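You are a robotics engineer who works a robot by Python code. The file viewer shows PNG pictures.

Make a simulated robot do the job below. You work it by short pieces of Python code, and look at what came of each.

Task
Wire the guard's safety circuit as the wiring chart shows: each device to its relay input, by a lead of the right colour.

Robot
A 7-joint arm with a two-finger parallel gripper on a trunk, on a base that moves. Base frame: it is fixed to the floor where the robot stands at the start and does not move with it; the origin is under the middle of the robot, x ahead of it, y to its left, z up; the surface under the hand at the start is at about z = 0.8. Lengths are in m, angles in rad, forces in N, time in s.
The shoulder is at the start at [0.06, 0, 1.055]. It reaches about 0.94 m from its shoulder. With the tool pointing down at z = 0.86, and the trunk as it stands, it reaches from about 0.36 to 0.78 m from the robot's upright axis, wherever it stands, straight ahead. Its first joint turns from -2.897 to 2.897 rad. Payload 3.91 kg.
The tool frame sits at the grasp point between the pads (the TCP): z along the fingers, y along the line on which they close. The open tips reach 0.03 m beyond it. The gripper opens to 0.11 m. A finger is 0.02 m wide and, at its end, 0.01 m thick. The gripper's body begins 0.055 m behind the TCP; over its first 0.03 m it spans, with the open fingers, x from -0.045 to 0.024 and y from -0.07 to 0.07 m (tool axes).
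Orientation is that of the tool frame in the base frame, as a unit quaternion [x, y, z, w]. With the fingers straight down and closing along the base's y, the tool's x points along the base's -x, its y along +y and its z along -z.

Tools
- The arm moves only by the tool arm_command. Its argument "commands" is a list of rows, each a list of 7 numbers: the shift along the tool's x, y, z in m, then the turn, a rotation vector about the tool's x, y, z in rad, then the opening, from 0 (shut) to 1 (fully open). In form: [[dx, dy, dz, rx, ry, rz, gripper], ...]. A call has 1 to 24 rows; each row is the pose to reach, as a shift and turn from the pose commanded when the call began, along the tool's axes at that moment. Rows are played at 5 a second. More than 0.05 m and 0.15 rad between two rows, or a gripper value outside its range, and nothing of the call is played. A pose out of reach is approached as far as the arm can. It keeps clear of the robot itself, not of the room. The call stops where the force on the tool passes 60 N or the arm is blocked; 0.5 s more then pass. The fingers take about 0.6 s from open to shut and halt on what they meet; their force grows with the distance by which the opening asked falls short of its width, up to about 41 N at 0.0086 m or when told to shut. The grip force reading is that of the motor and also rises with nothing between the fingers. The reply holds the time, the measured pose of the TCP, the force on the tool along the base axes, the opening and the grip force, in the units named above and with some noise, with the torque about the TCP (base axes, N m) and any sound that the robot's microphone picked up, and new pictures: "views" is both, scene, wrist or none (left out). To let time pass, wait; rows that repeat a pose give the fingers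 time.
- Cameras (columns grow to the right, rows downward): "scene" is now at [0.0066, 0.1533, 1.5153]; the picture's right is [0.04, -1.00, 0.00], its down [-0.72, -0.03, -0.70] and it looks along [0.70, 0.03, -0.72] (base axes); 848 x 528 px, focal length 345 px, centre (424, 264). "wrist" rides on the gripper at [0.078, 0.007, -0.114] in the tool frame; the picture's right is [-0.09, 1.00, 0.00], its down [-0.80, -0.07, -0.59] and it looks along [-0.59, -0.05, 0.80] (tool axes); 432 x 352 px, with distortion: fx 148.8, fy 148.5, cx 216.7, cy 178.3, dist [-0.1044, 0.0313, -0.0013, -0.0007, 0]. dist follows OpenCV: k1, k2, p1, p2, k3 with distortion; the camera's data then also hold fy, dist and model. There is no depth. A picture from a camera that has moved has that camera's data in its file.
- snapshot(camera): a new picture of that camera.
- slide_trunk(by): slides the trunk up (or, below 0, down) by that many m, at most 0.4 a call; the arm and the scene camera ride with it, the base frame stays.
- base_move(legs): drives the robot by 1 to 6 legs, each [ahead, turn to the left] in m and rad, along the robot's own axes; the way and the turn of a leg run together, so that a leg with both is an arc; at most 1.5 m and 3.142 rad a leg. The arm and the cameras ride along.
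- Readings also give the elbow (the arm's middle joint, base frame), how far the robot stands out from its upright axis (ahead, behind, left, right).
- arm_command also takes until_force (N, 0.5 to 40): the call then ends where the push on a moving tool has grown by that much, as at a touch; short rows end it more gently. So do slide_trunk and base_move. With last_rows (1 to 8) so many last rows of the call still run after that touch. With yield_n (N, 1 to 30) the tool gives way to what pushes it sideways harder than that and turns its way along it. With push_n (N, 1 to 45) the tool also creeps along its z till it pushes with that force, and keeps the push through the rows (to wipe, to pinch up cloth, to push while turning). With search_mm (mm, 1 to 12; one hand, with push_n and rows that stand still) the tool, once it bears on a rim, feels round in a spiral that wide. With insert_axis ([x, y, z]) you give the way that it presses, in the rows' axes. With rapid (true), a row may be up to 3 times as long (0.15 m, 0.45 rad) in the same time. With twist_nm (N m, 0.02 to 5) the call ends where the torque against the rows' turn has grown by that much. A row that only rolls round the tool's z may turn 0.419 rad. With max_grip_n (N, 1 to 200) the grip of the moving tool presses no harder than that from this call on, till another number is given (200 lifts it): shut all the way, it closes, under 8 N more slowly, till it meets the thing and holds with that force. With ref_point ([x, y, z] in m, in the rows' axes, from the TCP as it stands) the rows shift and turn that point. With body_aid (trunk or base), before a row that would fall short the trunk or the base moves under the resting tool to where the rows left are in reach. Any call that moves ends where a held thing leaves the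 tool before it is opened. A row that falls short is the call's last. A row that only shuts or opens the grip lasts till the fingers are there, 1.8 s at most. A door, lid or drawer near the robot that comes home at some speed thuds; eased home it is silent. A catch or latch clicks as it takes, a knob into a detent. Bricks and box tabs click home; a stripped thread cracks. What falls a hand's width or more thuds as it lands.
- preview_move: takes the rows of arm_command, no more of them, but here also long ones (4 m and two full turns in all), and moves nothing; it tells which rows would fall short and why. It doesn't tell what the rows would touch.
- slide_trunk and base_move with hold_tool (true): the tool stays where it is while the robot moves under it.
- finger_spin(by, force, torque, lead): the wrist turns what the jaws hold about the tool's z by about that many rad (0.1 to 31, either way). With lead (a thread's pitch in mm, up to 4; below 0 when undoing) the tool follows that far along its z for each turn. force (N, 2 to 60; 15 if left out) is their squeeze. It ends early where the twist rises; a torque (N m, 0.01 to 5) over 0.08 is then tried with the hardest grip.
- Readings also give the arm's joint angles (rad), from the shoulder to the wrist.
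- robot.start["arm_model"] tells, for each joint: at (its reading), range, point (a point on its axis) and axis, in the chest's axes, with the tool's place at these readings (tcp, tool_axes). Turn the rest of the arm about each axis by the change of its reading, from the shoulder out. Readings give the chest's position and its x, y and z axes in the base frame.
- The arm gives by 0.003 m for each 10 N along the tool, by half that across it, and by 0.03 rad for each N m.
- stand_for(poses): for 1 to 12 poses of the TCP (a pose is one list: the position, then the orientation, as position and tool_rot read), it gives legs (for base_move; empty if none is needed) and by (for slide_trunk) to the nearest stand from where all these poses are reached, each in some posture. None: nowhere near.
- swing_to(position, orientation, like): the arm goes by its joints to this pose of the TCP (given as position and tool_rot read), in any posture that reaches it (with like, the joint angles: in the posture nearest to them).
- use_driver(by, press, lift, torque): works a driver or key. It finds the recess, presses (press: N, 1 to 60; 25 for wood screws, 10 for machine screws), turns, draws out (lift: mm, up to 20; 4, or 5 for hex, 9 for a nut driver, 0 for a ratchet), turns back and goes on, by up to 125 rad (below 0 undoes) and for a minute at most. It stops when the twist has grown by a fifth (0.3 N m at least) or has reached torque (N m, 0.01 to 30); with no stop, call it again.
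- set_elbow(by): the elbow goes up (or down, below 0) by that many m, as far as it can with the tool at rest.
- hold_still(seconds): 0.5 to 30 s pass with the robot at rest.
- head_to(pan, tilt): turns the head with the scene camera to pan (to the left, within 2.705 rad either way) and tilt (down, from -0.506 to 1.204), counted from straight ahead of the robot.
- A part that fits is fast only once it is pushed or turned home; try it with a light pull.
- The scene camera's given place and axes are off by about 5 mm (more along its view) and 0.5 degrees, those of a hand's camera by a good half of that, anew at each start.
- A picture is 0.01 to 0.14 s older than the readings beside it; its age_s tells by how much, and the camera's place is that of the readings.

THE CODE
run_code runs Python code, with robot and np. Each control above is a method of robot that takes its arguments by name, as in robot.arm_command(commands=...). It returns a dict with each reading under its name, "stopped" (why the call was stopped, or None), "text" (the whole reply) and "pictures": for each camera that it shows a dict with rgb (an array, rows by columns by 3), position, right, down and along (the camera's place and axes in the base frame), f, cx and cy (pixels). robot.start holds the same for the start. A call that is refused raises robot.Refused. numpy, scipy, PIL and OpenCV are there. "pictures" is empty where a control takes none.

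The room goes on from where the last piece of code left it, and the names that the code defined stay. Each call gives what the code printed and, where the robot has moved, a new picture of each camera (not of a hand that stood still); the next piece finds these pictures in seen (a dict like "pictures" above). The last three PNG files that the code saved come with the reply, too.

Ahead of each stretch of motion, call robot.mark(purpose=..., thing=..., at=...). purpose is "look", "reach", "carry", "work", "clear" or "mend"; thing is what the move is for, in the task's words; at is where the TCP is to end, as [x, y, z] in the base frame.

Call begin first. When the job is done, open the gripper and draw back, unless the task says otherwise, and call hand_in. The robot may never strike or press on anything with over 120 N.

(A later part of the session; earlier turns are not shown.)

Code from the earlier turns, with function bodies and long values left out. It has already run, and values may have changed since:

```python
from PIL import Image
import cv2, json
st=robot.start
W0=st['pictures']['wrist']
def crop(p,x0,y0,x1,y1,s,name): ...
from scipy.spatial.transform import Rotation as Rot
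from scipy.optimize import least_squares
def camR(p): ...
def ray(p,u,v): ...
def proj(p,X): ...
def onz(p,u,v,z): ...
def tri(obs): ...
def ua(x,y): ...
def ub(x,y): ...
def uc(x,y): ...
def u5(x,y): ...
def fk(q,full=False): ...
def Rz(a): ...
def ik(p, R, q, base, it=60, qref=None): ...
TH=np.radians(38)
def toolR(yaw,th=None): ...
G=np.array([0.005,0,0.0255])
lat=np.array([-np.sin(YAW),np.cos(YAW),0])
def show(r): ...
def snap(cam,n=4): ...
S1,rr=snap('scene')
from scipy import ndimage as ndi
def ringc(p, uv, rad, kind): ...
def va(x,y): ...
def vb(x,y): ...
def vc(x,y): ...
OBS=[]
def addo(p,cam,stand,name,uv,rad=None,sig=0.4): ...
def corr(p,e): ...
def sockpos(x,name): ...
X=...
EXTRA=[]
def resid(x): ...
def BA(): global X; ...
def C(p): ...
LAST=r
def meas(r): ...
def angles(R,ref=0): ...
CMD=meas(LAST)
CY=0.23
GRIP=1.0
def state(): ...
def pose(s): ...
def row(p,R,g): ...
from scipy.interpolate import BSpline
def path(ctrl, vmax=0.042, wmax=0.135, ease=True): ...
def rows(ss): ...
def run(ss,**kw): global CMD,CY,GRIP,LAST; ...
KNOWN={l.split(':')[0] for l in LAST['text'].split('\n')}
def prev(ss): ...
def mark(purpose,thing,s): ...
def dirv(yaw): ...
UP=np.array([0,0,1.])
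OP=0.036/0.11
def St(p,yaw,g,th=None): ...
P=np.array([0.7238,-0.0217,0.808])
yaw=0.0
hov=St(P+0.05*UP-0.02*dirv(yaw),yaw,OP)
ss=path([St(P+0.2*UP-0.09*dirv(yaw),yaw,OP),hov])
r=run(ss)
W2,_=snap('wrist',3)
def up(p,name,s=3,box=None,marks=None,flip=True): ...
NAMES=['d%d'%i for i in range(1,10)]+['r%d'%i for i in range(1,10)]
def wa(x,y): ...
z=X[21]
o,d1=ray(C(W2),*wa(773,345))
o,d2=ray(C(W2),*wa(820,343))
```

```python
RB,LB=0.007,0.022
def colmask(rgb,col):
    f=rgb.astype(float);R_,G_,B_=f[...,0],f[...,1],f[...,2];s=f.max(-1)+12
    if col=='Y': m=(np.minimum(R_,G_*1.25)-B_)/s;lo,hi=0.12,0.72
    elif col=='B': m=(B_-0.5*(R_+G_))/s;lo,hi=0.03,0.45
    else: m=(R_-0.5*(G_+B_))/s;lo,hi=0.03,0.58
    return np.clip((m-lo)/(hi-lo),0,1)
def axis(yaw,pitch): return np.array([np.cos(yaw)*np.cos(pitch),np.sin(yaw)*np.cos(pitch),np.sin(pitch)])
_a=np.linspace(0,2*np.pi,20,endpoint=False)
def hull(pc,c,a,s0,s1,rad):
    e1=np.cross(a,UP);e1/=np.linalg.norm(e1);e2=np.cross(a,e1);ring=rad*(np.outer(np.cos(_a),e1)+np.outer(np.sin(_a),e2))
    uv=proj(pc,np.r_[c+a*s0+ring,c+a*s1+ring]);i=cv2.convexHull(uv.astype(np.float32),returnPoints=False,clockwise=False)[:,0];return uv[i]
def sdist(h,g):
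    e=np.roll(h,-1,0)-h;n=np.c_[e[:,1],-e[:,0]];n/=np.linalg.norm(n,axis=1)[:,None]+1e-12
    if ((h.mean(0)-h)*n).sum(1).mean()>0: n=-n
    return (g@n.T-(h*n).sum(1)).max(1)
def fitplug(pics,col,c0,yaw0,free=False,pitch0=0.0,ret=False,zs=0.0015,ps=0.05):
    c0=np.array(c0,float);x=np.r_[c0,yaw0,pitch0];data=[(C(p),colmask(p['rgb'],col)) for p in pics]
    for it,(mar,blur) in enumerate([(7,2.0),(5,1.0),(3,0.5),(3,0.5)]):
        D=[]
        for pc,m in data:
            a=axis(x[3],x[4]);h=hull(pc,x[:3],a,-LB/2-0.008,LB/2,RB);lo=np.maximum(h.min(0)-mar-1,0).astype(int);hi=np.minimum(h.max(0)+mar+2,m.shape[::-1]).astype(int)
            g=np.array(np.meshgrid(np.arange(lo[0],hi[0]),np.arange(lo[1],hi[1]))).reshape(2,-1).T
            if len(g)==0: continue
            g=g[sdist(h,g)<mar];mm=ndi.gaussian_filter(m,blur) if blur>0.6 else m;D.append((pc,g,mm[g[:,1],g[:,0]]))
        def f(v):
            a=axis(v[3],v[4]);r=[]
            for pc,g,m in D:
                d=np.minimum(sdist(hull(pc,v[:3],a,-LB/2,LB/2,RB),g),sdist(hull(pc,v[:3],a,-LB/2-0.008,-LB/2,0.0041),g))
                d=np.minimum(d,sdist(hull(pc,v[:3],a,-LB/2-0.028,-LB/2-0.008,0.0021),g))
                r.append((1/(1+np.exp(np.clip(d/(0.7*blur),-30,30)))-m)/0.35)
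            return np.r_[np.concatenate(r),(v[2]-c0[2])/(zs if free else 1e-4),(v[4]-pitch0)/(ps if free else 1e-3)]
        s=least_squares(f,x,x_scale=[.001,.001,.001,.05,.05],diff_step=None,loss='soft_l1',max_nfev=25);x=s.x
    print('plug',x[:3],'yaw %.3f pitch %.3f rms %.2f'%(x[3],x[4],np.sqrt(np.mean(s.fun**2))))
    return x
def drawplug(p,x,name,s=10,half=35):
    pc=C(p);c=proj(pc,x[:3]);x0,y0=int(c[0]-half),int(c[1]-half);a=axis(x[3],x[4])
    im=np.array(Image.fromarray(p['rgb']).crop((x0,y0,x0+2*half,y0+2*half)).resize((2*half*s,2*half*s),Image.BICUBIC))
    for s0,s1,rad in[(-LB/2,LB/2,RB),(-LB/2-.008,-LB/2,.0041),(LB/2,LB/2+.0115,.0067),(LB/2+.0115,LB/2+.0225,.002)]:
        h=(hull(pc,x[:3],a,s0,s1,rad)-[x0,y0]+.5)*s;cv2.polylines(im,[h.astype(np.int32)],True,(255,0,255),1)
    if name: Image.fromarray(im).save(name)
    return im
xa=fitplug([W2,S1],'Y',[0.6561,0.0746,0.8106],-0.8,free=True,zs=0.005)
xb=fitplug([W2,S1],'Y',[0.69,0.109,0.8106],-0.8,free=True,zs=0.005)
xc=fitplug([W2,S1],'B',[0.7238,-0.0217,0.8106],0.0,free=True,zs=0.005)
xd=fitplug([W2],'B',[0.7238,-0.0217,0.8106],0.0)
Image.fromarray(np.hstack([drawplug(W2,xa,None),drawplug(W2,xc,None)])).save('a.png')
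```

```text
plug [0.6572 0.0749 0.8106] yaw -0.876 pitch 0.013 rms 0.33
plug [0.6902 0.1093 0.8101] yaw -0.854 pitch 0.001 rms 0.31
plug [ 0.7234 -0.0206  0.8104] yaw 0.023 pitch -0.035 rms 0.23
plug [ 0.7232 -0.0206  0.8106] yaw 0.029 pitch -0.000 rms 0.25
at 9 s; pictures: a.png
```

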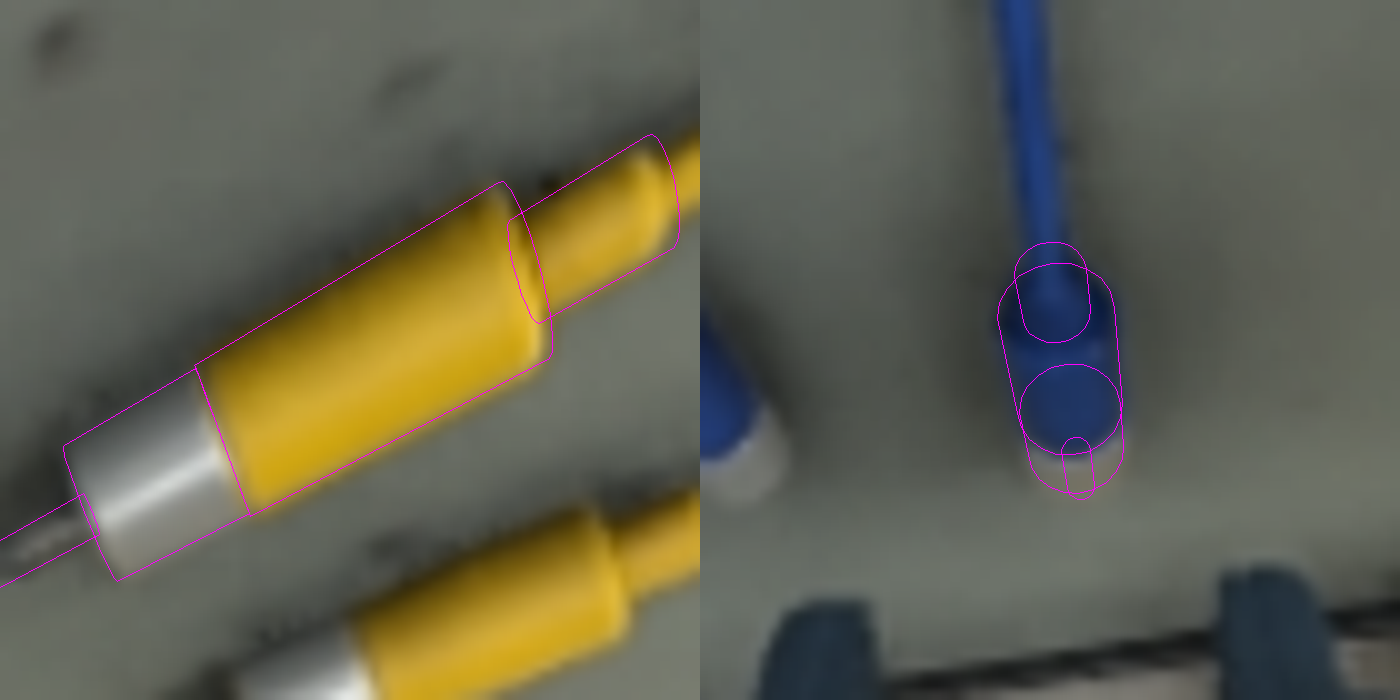

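```python
P=np.array([0.7233,-0.0206,0.8104]);yaw=0.026
tgt=St(P,yaw,OP);mark('reach','blue lead, first plug',tgt)
r=run(path([St(P+0.025*UP,yaw,OP),St(P+0.006*UP,yaw,OP)],vmax=0.022))
ss=[St(P+h*UP,yaw,OP) for h in(0.004,0.002,0.0005,-0.001,-0.0025,-0.004,-0.0055)]
r=run(ss,until_force=2.5);print(r['text'])
```

```text
t 10.3 stop None grip pt [ 0.7211 -0.0206  0.8214] err mm [-2.3 -0.1  4.9] rot err [ 0.    -0.007  0.004] F [0.1, -0.4, 0.0] open 0.0364 0.0 q [1.016, 0.927, 0.714, 1.908, 0.88, -0.312, -1.449]
["joints allow a turn about the tool's z of: [5.585, -5.061]"]
t 12.5 stop stopped in row 7: the force on the tool changed by as much as was asked; the commanded pose now lies on the row's line, as far along as the tool got grip pt [ 0.7233 -0.02    0.8071] err mm [0.1 0.5 2.2] rot err [-0.     0.003  0.006] F [-0.2, -1.0, 1.1] open 0.0364 0.2 q [1.0, 0.958, 0.7, 1.888, 0.866, -0.319, -1.445]
["joints allow a turn about the tool's z of: [5.411, -5.061]", "stopped in row 7: the force on the tool changed by as much as was asked; the commanded pose now lies on the row's line, as far along as the tool got"]
time_s: 12.5
position: [0.7116, -0.0204, 0.8303]
tool_rot: [-0.015, 0.946, 0.005, 0.324]
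contact_force: [-0.2, -1.0, 1.1]
ft_torque: [0.02, 0.01, 0.01]
opening: 0.0364
grasp_force: 0.2
joint angles: [1.0, 0.958, 0.7, 1.888, 0.866, -0.319, -1.445]
elbow: [0.3643, -0.1174, 1.2489]
joints allow a turn about the tool's z of: [5.411, -5.061]
trunk travel left (down, up): [-0.5, 0.11]
robot x, y, heading: [0.0537, 0.0757, 0.231]
stands out: [0.647, 0.256, 0.258, 0.34]
chest position: [0.0555, 0.077, 1.0535]
chest axes: [[0.9734, 0.2293, 0.0], [-0.2293, 0.9734, 0.0001], [0.0, -0.0001, 1.0]]
head pan, tilt: [0.04, 0.799]
stopped in row 7: the force on the tool changed by as much as was asked; the commanded pose now lies on the row's line, as far along as the tool got
at 13 s; pictures: scene, wrist
```

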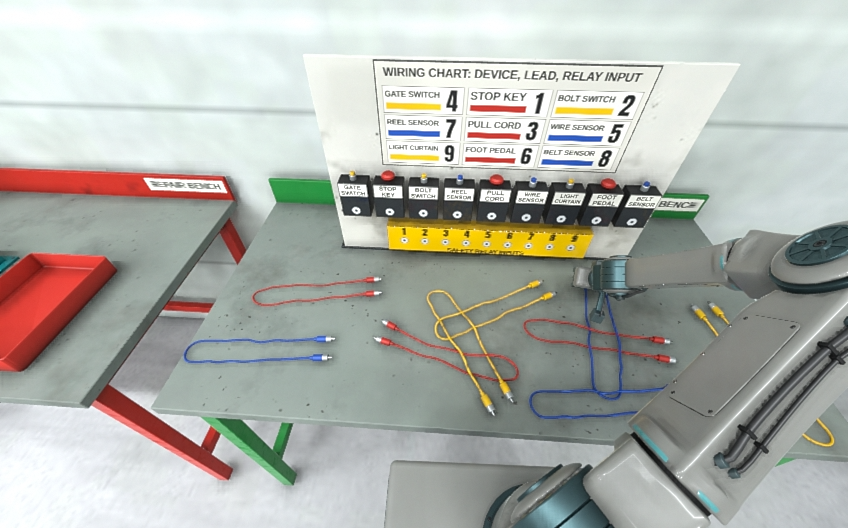

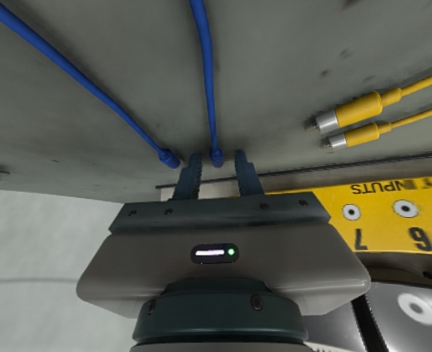

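```python
for i in range(4):
    q=robot.snapshot(camera='wrist');w=q['pictures']['wrist'];print(w['position'],w['along'],w['right'],list(q.keys()) if i==0 else '')
W3,_=snap('wrist',3)
def addsock(p,names,sig=0.3,tol=2.5):
    out=[]
    for k in names:
        P_=sockpos(X,k);pc=C(p);uv=proj(pc,P_);e=np.linalg.norm(proj(pc,np.array([P_+0.012*UP,P_+0.012*lat]))-uv,axis=1).max()*(1.15 if k[0]=='d' else 1.0)
        c=ringc(p,uv,e+1,k[0])
        if c is not None and np.linalg.norm(c-uv)<tol: OBS.append((p,0 if p['f']>300 else 1,1,k,c,sig*(1+e/20)));out.append((k,np.round(c-uv,2)))
        else: out.append((k,'miss',None if c is None else np.round(c-uv,1)))
    print(out)
addsock(W3,['r7','r6','d6']);BA()
xa=fitplug([W2,W3],'Y',xa[:3],xa[3],free=True,zs=0.005)
xb=fitplug([W2,W3],'Y',xb[:3],xb[3],free=True,zs=0.005)
xc=fitplug([W2,W3],'B',xc[:3],xc[3],free=True,zs=0.005)
pm,Rm=meas(LAST)
tips=[pm+Rm@np.array([x,y*0.0182,z]) for x in(-0.01,0.01) for y in(-1,1) for z in(0.03,0.0)]
up(W3,'a.png',12,(165,125,275,205),tips+[xc[:3]])
```

```text
[ 0.5793 -0.0175  0.871 ] [ 0.9624 -0.0241 -0.2706] [0.0404 0.9977 0.0544] ['stopped', 'text', 'taken', 'pictures']
[ 0.5793 -0.0175  0.871 ] [ 0.9624 -0.0241 -0.2706] [0.0404 0.9977 0.0544] 
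[ 0.5793 -0.0175  0.871 ] [ 0.9624 -0.0241 -0.2706] [0.0404 0.9977 0.0544] 
[ 0.5793 -0.0175  0.871 ] [ 0.9624 -0.0241 -0.2706] [0.0404 0.9977 0.0544] 
[('r7', array([-0.07, -0.67])), ('r6', array([ 0.13, -0.73])), ('d6', 'miss', None)]
rms 0.5223259387703265
scene [-0.0019  0.0015  0.0102 -0.0027  0.0006  0.0002] wrist [-0.0007  0.0009 -0.0024  0.0006  0.0034 -0.0022]
panel [0.7381 0.253  0.2038 0.9708 0.876  0.0856 0.0558 0.0003 0.    ] 
  +- [0.0019 0.0023 0.0034 0.0015 0.0016 0.0003 0.0002 0.0005 0.0003]
plug z 0.8102880413748278 0.001967962260855311 stand0 [ 0.0003 -0.0009 -0.0001]
plug [0.6587 0.0776 0.8076] yaw -0.808 pitch -0.023 rms 0.42
plug [0.6922 0.1127 0.8073] yaw -0.794 pitch -0.022 rms 0.36
plug [ 0.7293 -0.0206  0.8054] yaw 0.030 pitch 0.006 rms 0.39
at 13 s; pictures: a.png
```

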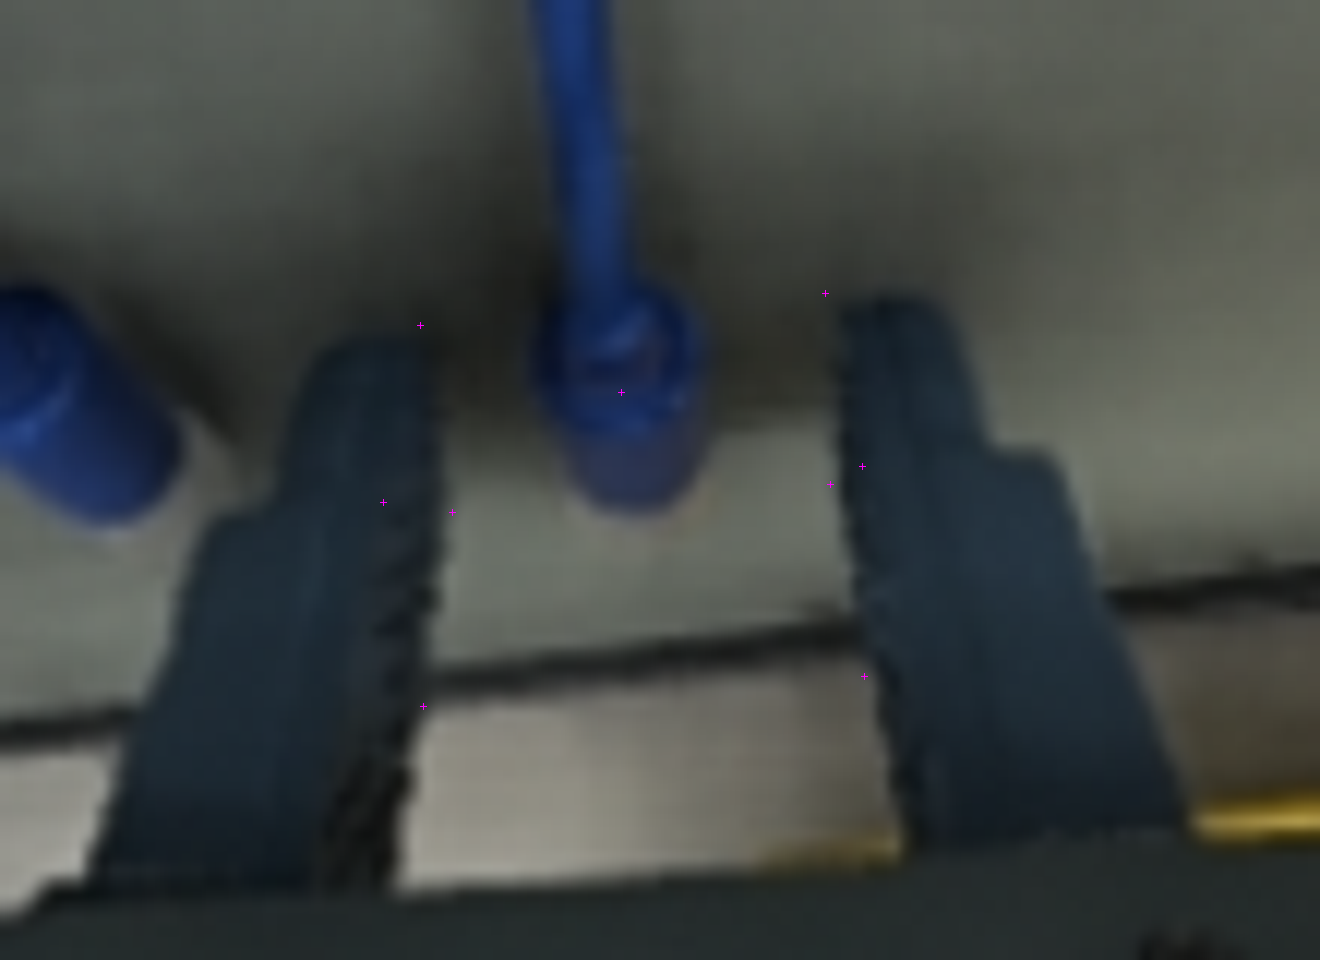

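```python
EXTRA.append(lambda x:(x[21]-0.8072)/0.0006)
_tp=np.array([pm+Rm@np.array([0.0095,y*0.0182,0.0295]) for y in(-1,1)]);_tuv=np.array([[165+432/12-.5,125+338/12-.5],[165+838/12-.5,125+302/12-.5]])
EXTRA.append(lambda x:((proj(corr(W3,x[6:12]),_tp)-_tuv)/[0.35,0.8]).ravel())
# silhouette centres of the yellow plugs in both wrist views as observations
for p in(W2,W3):
    x1=fitplug([p],'Y',[0.6922,0.1127,0.8073],-0.8);OBS.append((p,1,1,'Y2a',proj(C(p),x1[:3]),0.4))
BA()
for p in(W2,W3): fitplug([p],'B',[0.727,-0.0206,0.8072],0.03)
xc=fitplug([W2,W3,S1],'B',[0.727,-0.0206,0.8072],0.03,free=True)
print(pm+Rm@G,angles(Rm),angles(CMD[1]),Rot.from_matrix(Rm@toolR(0.026).T).as_rotvec())
```

```text
plug [0.6925 0.1123 0.8073] yaw -0.864 pitch 0.000 rms 0.34
plug [0.6921 0.1128 0.8073] yaw -0.806 pitch -0.000 rms 0.37
rms 0.5362357756962789
scene [-0.0017  0.0027  0.0095 -0.0021  0.0005 -0.    ] wrist [-0.0019  0.0002 -0.002  -0.0005  0.0043 -0.0029]
panel [ 0.7383  0.2527  0.2044  0.9701  0.8752  0.0857  0.0559  0.0004 -0.    ] 
  +- [0.0013 0.001  0.0033 0.0008 0.0007 0.0002 0.0001 0.0004 0.0003]
plug z 0.8075595421735977 0.0005785151805488591 stand0 [ 0.0002 -0.0005 -0.0001]
plug [ 0.7265 -0.0216  0.8072] yaw 0.029 pitch -0.000 rms 0.25
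plug [ 0.7233 -0.0215  0.8072] yaw 0.024 pitch -0.000 rms 0.44
plug [ 0.7266 -0.0216  0.8063] yaw 0.024 pitch -0.024 rms 0.39
[ 0.7233 -0.02    0.8071] (np.float64(0.03162078086732523), np.float64(0.6599419318743249)) (np.float64(0.03162078086732523), np.float64(0.6599419318743249)) [-0.0004  0.0033  0.0056]
at 13 s; pictures: none, as the robot has not moved
```

```python
def sync(gp=1.0,gr=0.5):
    global CMD
    pm,Rm=meas(LAST);gm=pm+Rm@G;gc=CMD[0]+CMD[1]@G
    R=Rot.from_rotvec(gr*Rot.from_matrix(Rm@CMD[1].T).as_rotvec()).as_matrix()@CMD[1];CMD=(gc+gp*(gm-gc)-R@G,R)
def run(ss,**kw):
    global CMD,CY,GRIP,LAST
    for i in range(0,len(ss),24):
        part=ss[i:i+24];r=robot.arm_command(commands=rows(part),**kw);LAST=r
        p,R=pose(part[-1]);pm,Rm=meas(r);GRIP=float(part[-1][5]);CMD=(p,R);CY=part[-1][3]
        if r['stopped'] or 'push_n' in kw or np.linalg.norm(pm-p)>0.012: sync(1.0,0.3 if np.linalg.norm(Rot.from_matrix(Rm@R.T).as_rotvec())<0.03 else 1.0)
        print('t',r['time_s'],'grip pt',pm+Rm@G,'err mm',np.round((pm-p)*1000,1),'rot err',np.round(Rot.from_matrix(Rm@R.T).as_rotvec(),3),'F',r['contact_force'],'open',r['opening'],r['grasp_force'],'q',r['joint angles'])
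        extra=[l for l in r['text'].split('\n') if l.split(':')[0] not in KNOWN]
        if extra: print('  >>',extra)
        if r['stopped']: break
    return r
KNOWN.add("joints allow a turn about the tool's z of")
R=toolR(0.029,TH-0.001);CMD=(pm+Rm@G-R@G,R);CY=0.029
YAW=X[14];nrm=dirv(YAW);lat=np.cross(UP,nrm)
P=np.array([0.7238,-0.021,0.8078]);yaw=0.027
mark('reach','blue lead, first plug',St(P,yaw,0))
r=run([St(P,yaw,OP*0.6),St(P,yaw,0),St(P,yaw,0),St(P,yaw,0)])
Wg,_=snap('wrist',3);gpose=meas(LAST)
print(r['text'])
```

```text
t 13.6 grip pt [ 0.7238 -0.0207  0.8065] err mm [ 0.1  0.3 -1.3] rot err [ 0.     0.001 -0.004] F [0.1, -0.1, 0.1] open 0.0134 41.4 q [0.995, 0.955, 0.696, 1.885, 0.873, -0.318, -1.443]
  >> ['mean force: [0.19, -0.01, 0.07]']
time_s: 13.6
position: [0.7121, -0.021, 0.8297]
tool_rot: [-0.011, 0.946, 0.004, 0.325]
contact_force: [0.1, -0.1, 0.1]
mean force: [0.19, -0.01, 0.07]
ft_torque: [0.0, 0.02, -0.01]
opening: 0.0134
grasp_force: 41.4
joint angles: [0.995, 0.955, 0.696, 1.885, 0.873, -0.318, -1.443]
elbow: [0.3651, -0.1193, 1.2493]
joints allow a turn about the tool's z of: [5.411, -5.061]
trunk travel left (down, up): [-0.5, 0.11]
robot x, y, heading: [0.0537, 0.0757, 0.231]
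stands out: [0.646, 0.256, 0.258, 0.338]
chest position: [0.0555, 0.077, 1.0535]
chest axes: [[0.9734, 0.2293, -0.0001], [-0.2293, 0.9734, 0.0001], [0.0001, 0.0, 1.0]]
head pan, tilt: [0.04, 0.799]
at 14 s; pictures: scene, wrist
```

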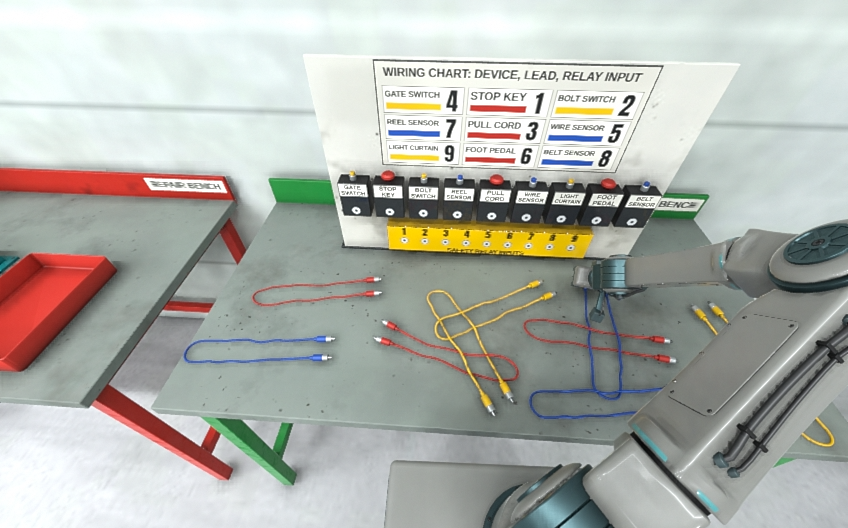

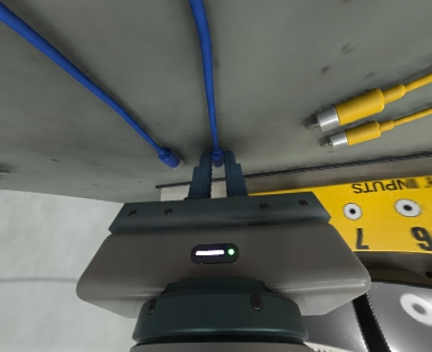

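```python
MOUNT=[]
def mnt(p,r):
    pm,Rm=meas(r);MOUNT.append((Rm.T@(p['position']-pm),Rm.T@camR(p).T));print(MOUNT[-1][0],Rot.from_matrix(MOUNT[-1][1]).as_rotvec())
mnt(W0,st);mnt(Wg,LAST)
TIP=0.0355
def pre(k,d=0.018): return sockpos(X,k)-nrm*(TIP+d)
tgt=St(pre('r8'),YAW,0);mark('carry','blue lead to relay input 8',tgt)
r=run(path([St(P+0.04*UP,yaw,0),St(pre('r8',0.035),YAW,0),tgt],vmax=0.025))
W4,_=snap('wrist',3);mnt(W4,LAST)
up(W4,'a.png',12,(165,125,275,205),[sockpos(X,'r8')]);up(Wg,'b.png',12,(165,125,275,205))
```

```text
[ 0.0792  0.005  -0.1134] [-0.4828 -0.5284  1.5966]
[ 0.0765  0.0068 -0.1148] [-0.4821 -0.5252  1.5961]
t 15.5 grip pt [0.7226 0.0811 0.8746] err mm [ 2.3  3.4 -0.5] rot err [-0.002 -0.    -0.002] F [-0.6, -0.6, -0.8] open 0.0134 41.1 q [0.78, 0.731, 0.604, 1.944, 1.063, -0.168, -1.511]
[ 0.079   0.0062 -0.1148] [-0.4804 -0.5297  1.5955]
at 16 s; pictures: scene, wrist, a.png, b.png
```

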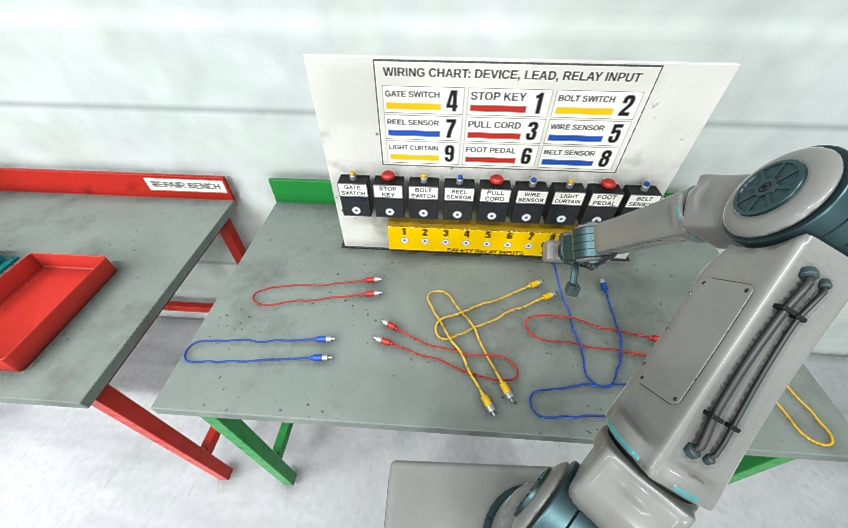

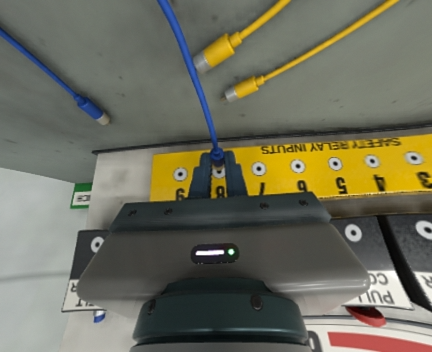

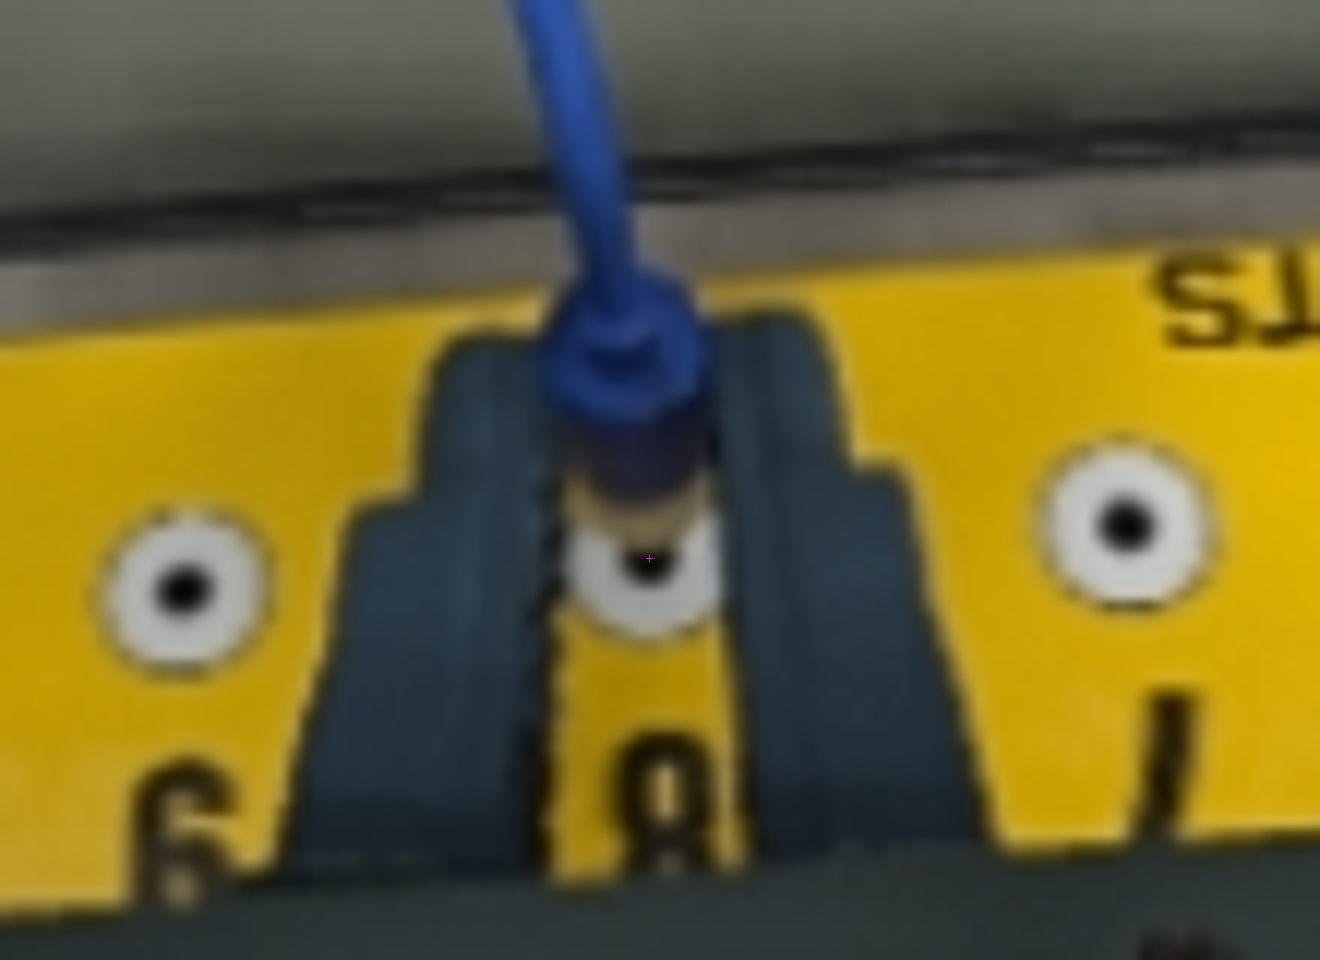

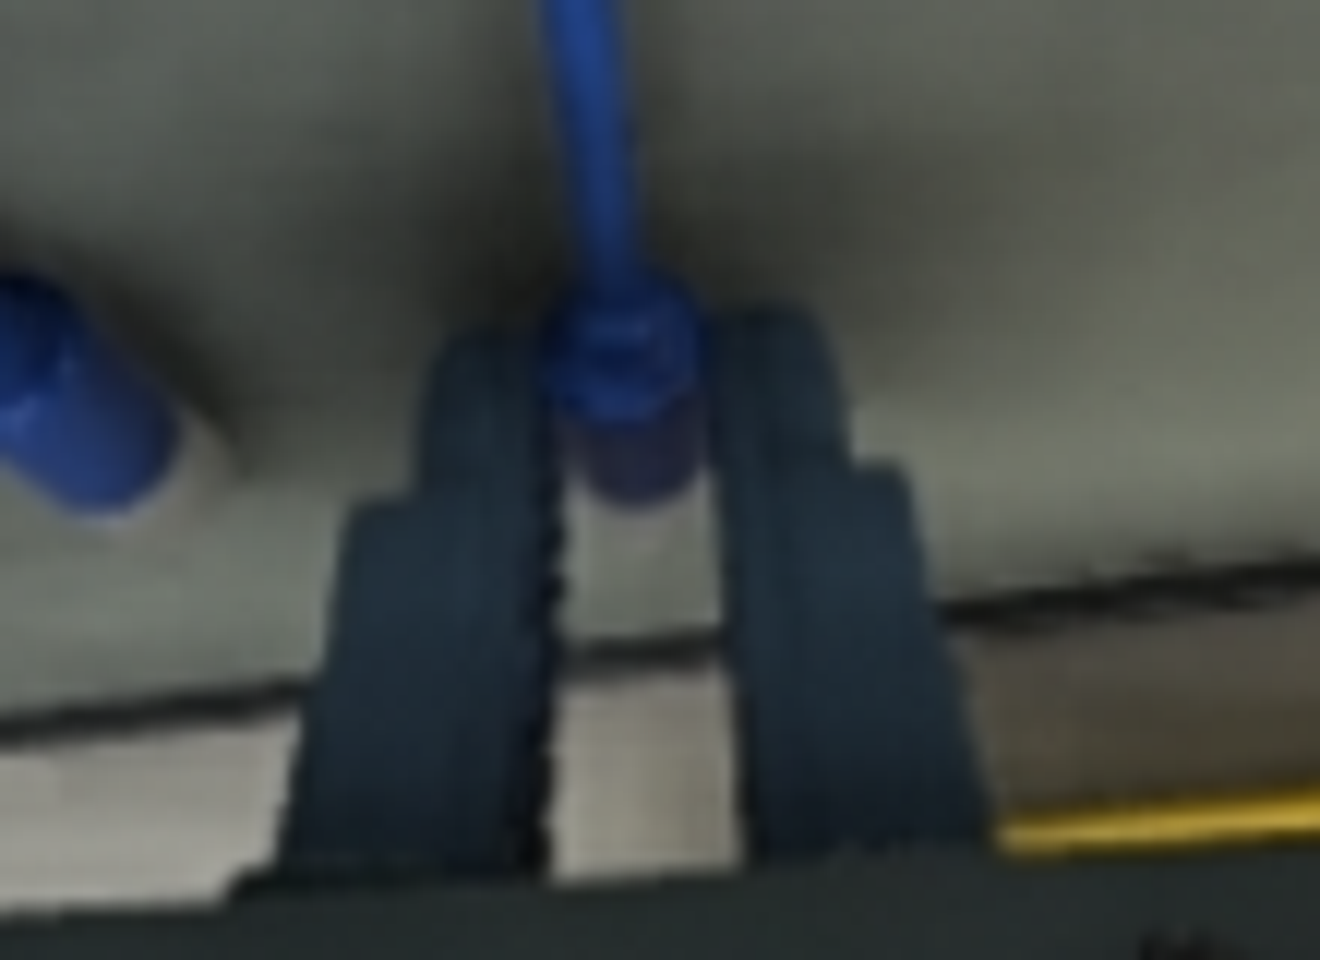

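```python
addsock(W4,['r9','r7','r6','r5','r4','r3','r2','d5','d4']);addsock(Wg,['r7','r6']);BA()
def resid_pic(p): print([(o[3],np.round(o[4]-proj(C(p),sockpos(X,o[3])),2).tolist()) for o in OBS if o[0] is p and o[3][0] in 'dr'])
for p in(W2,W3,Wg,W4): resid_pic(p)
TM=np.array([0.078,0.0065,-0.114]);RM=Rot.from_matrix([m[1] for m in MOUNT]).mean().as_matrix()
def campose(p):
    R=Rot.from_matrix(camR(p).T@RM.T).as_matrix();return p['position']-R@TM,R
for p in(W0,W2,W3,Wg,W4):
    a,b=campose(p);print(a,a+b@G,angles(b),b[2,1])
print(CMD[0]+CMD[1]@G,angles(CMD[1]))
def fkr(r):
    p,R=fk(np.array(r['joint angles']));Cx=np.array(r['chest axes']).T;return np.array(r['chest position'])+Cx@p,Cx@R
a,b=fkr(LAST);print('fk',a,a+b@G,angles(b))
```

```text
[('r9', array([0.43, 0.06])), ('r7', array([-0.33, -0.07])), ('r6', array([-0.78, -0.02])), ('r5', array([-1.16, -0.07])), ('r4', array([-1.52, -0.17])), ('r3', array([-2.26, -0.19])), ('r2', 'miss', None), ('d5', array([-1.27, -0.92])), ('d4', 'miss', None)]
[('r7', array([-0.66,  0.86])), ('r6', array([-0.64,  0.85]))]
rms 0.6135911749726743
scene [-0.0016  0.0019  0.0137 -0.0006  0.0022  0.0024] wrist [-0.0015 -0.0002 -0.0002 -0.0034  0.002  -0.0001]
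panel [ 0.7406  0.2519  0.2002  0.97    0.8752  0.0855  0.0556  0.0008 -0.0001] 
  +- [0.001  0.0007 0.0022 0.0007 0.0006 0.0002 0.0001 0.0004 0.0003]
plug z 0.807540016275662 0.0005759585254172324 stand0 [ 0.0007 -0.002   0.0004]
[('r8', [-0.04, 0.24]), ('r7', [-0.03, 0.21]), ('r6', [0.3, 0.07]), ('d6', [0.13, 0.11])]
[('r7', [0.13, -0.4]), ('r6', [0.88, -0.42])]
[('r7', [-0.49, 0.84]), ('r6', [-0.04, 0.89])]
[('r9', [0.58, -0.21]), ('r7', [0.13, -0.24]), ('r6', [-0.15, -0.14]), ('r5', [-0.35, -0.15]), ('r4', [-0.42, -0.21]), ('r3', [-0.53, -0.23]), ('d5', [-0.54, -0.85])]
[ 0.4259 -0.1253  1.2903] [ 0.4209 -0.1253  1.2648] (np.float64(-0.0005520517358448274), np.float64(0.0010179481518663692)) 0.00040458098541588055
[ 0.6942 -0.024   0.877 ] [ 0.7059 -0.024   0.8538] (np.float64(-0.0040487409999885315), np.float64(0.6611967720243995)) -0.0007223532034367401
[ 0.711  -0.02    0.8288] [ 0.7227 -0.0197  0.8056] (np.float64(0.029624399375590027), np.float64(0.660712972196171)) 0.001399893852191355
[ 0.7128 -0.0205  0.8311] [ 0.7244 -0.0201  0.8079] (np.float64(0.025042958928283454), np.float64(0.6604945290782879)) 0.0012850777915976242
[0.7099 0.078  0.8979] [0.7215 0.0803 0.8747] (np.float64(0.20119224376038813), np.float64(0.6633388944509864)) -0.003505269104079757
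[0.7203 0.0778 0.8752] (np.float64(0.20438578150018882), np.float64(0.6632251157578454))
fk [0.7104 0.0783 0.8989] [0.722  0.0806 0.8757] (np.float64(0.2014046070782629), np.float64(0.6641147407218654))
at 16 s; pictures: none, as the robot has not moved
```

```python
YAW=0.201;nrm=dirv(YAW);lat=np.cross(UP,nrm)
def best(p=None,r=None):
    r=r or LAST;E=[meas(r),fkr(r)]+([campose(p)] if p is not None else [])
    R=Rot.from_matrix([e[1] for e in E]).mean().as_matrix();return np.mean([e[0]+e[1]@G for e in E],0),R
def rel(k,g): d=g-sockpos(X,k);return np.round(np.array([d@nrm,d@lat,d[2]])*1000,1)
mark('work','blue lead into relay input 8',St(pre('r8',-0.011),YAW,0))
ss=[St(pre('r8',d),YAW,0) for d in(0.0135,0.009,0.005,0.002,-0.001,-0.004,-0.007,-0.010,-0.013,-0.016)]
r=run(ss,until_force=5)
W5,_=snap('wrist',3);print(rel('r8',best(W5)[0]),r['ft_torque'])
up(W5,'a.png',12,(165,125,275,205),[sockpos(X,'r8')])
```

```text
t 17.8 grip pt [0.7441 0.0846 0.8752] err mm [-11.3   0.    0. ] rot err [-0.     0.     0.002] F [1.6, 1.4, 0.3] open 0.0134 40.8 q [0.656, 0.731, 0.464, 1.862, 1.168, -0.084, -1.562]
  >> ["stopped in row 8: the force on the tool changed by as much as was asked; the commanded pose now lies on the row's line, as far along as the tool got"]
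[-30.3   2.1  -1.1] [-0.01, -0.07, 0.05]
at 18 s; pictures: scene, wrist, a.png
```

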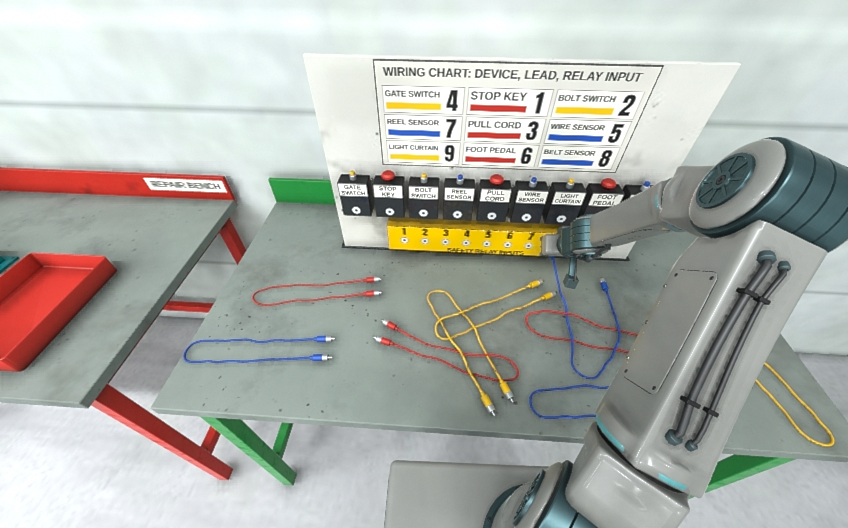

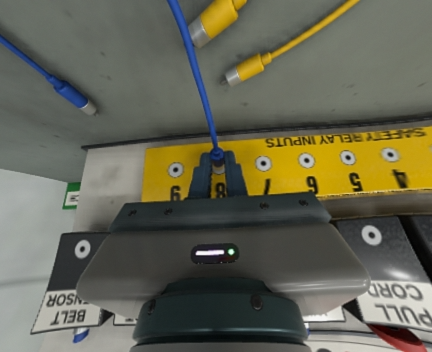

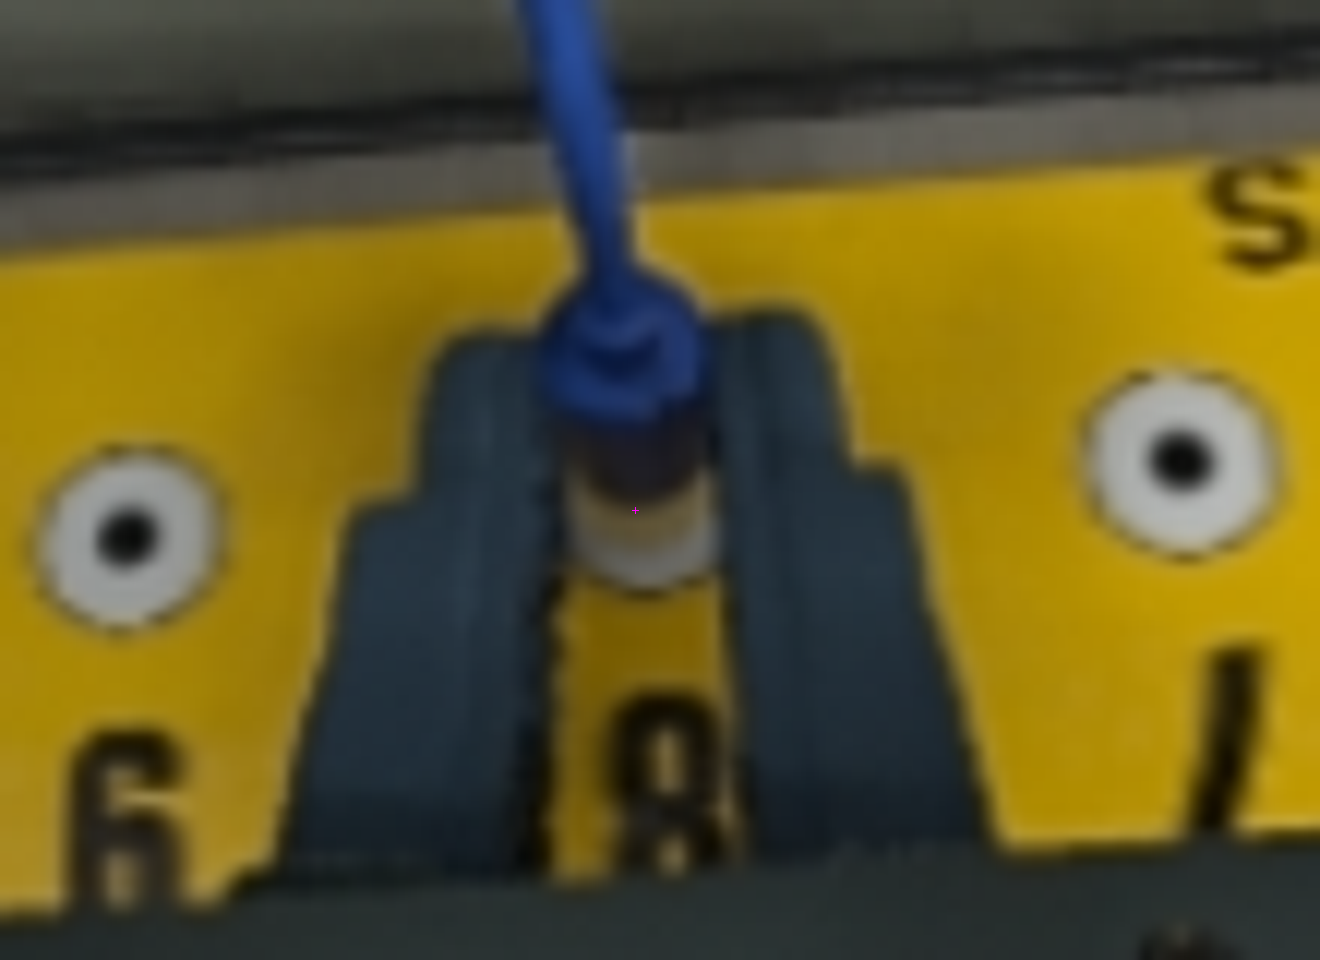

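```python
g0=state()[:3];print(rel('r8',g0))
ss=[St(g0+nrm*d,YAW,0) for d in(0.003,0.006,0.009,0.012,0.015)]
r=run(ss,until_force=22)
W6,_=snap('wrist',3);print(rel('r8',best(W6)[0]),r['ft_torque']);print(r['text'])
up(W6,'a.png',12,(165,125,275,205),[sockpos(X,'r8')])
```

```text
[-30.6   2.3   0. ]
t 19.1 grip pt [0.7484 0.0859 0.8753] err mm [-10.2  -1.6   0.2] rot err [ 0.     0.008 -0.001] F [-18.3, -0.4, 2.9] open 0.0134 40.7 q [0.546, 0.719, 0.328, 1.829, 1.229, -0.01, -1.564]
  >> ['heard: snap']
[-25.5   2.5  -1.2] [0.07, 0.22, 0.16]
time_s: 19.1
position: [0.7371, 0.0836, 0.8986]
tool_rot: [-0.094, 0.942, 0.033, 0.32]
contact_force: [-18.3, -0.4, 2.9]
ft_torque: [0.07, 0.22, 0.16]
opening: 0.0134
grasp_force: 40.7
joint angles: [0.546, 0.719, 0.328, 1.829, 1.229, -0.01, -1.564]
elbow: [0.3825, 0.0184, 1.3121]
joints allow a turn about the tool's z of: [6.109, -5.411]
trunk travel left (down, up): [-0.499, 0.111]
robot x, y, heading: [0.0536, 0.0756, 0.231]
stands out: [0.693, 0.256, 0.258, 0.258]
chest position: [0.0527, 0.0771, 1.0529]
chest axes: [[0.9734, 0.2292, 0.0018], [-0.2292, 0.9734, -0.0004], [-0.0018, 0.0, 1.0]]
head pan, tilt: [0.038, 0.799]
heard: snap
at 19 s; pictures: scene, wrist, a.png
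```

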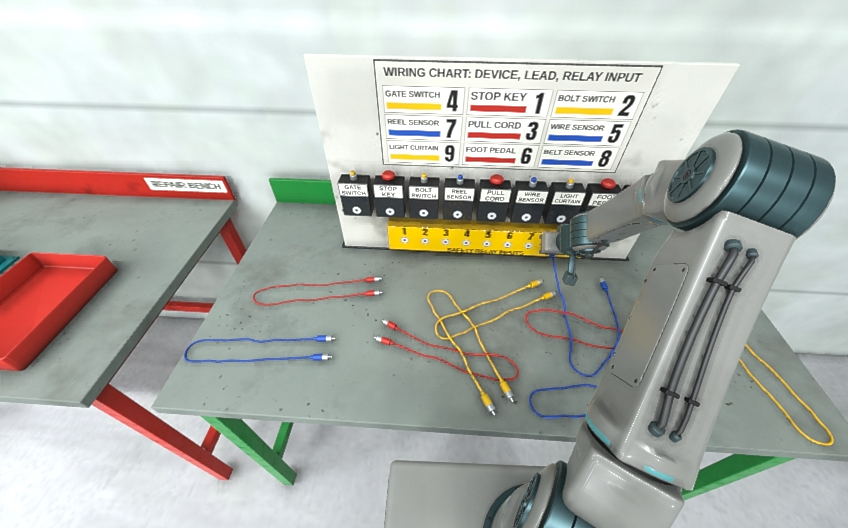

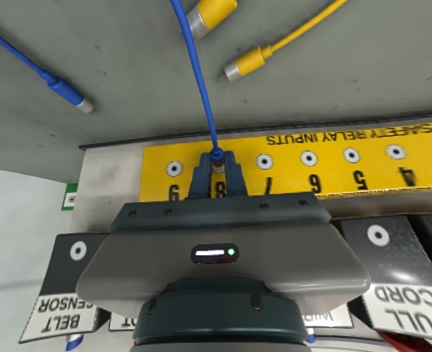

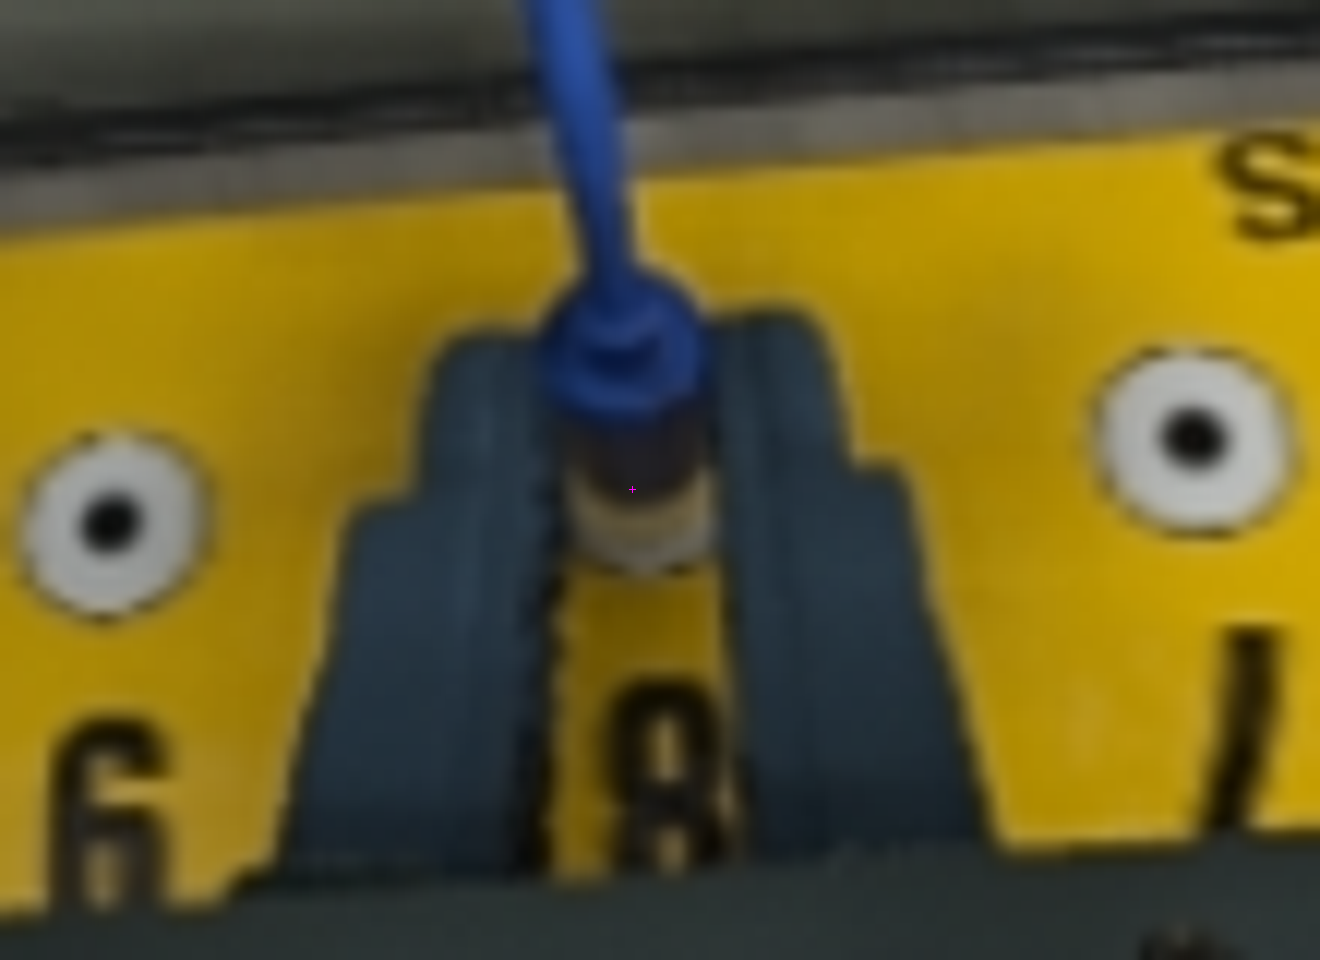

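```python
gh=best(W6)[0];c=state()[:3];print(rel('r8',c))
dn=(gh-c)@nrm
ss=[St(c+nrm*dn*0.55,YAW,0),St(c+nrm*(dn-0.001),YAW,0),St(c+nrm*(dn-0.0022),YAW,0)]
r=run(ss)
W7,_=snap('wrist',3);print(rel('r8',best(W7)[0]),r['ft_torque'],np.array(r['contact_force'])@nrm)
up(W7,'a.png',12,(165,125,275,205),[sockpos(X,'r8')])
```

```text
[-15.6   2.3   0. ]
t 20.0 grip pt [0.7483 0.086  0.875 ] err mm [ 1.2  0.9 -0.3] rot err [ 0.    -0.004 -0.004] F [6.7, 3.0, -2.0] open 0.0134 40.6 q [0.644, 0.735, 0.456, 1.852, 1.169, -0.084, -1.555]
[-25.6   2.7  -0.5] [0.03, -0.11, 0.0] 7.164059597643781
at 20 s; pictures: scene, wrist, a.png
```

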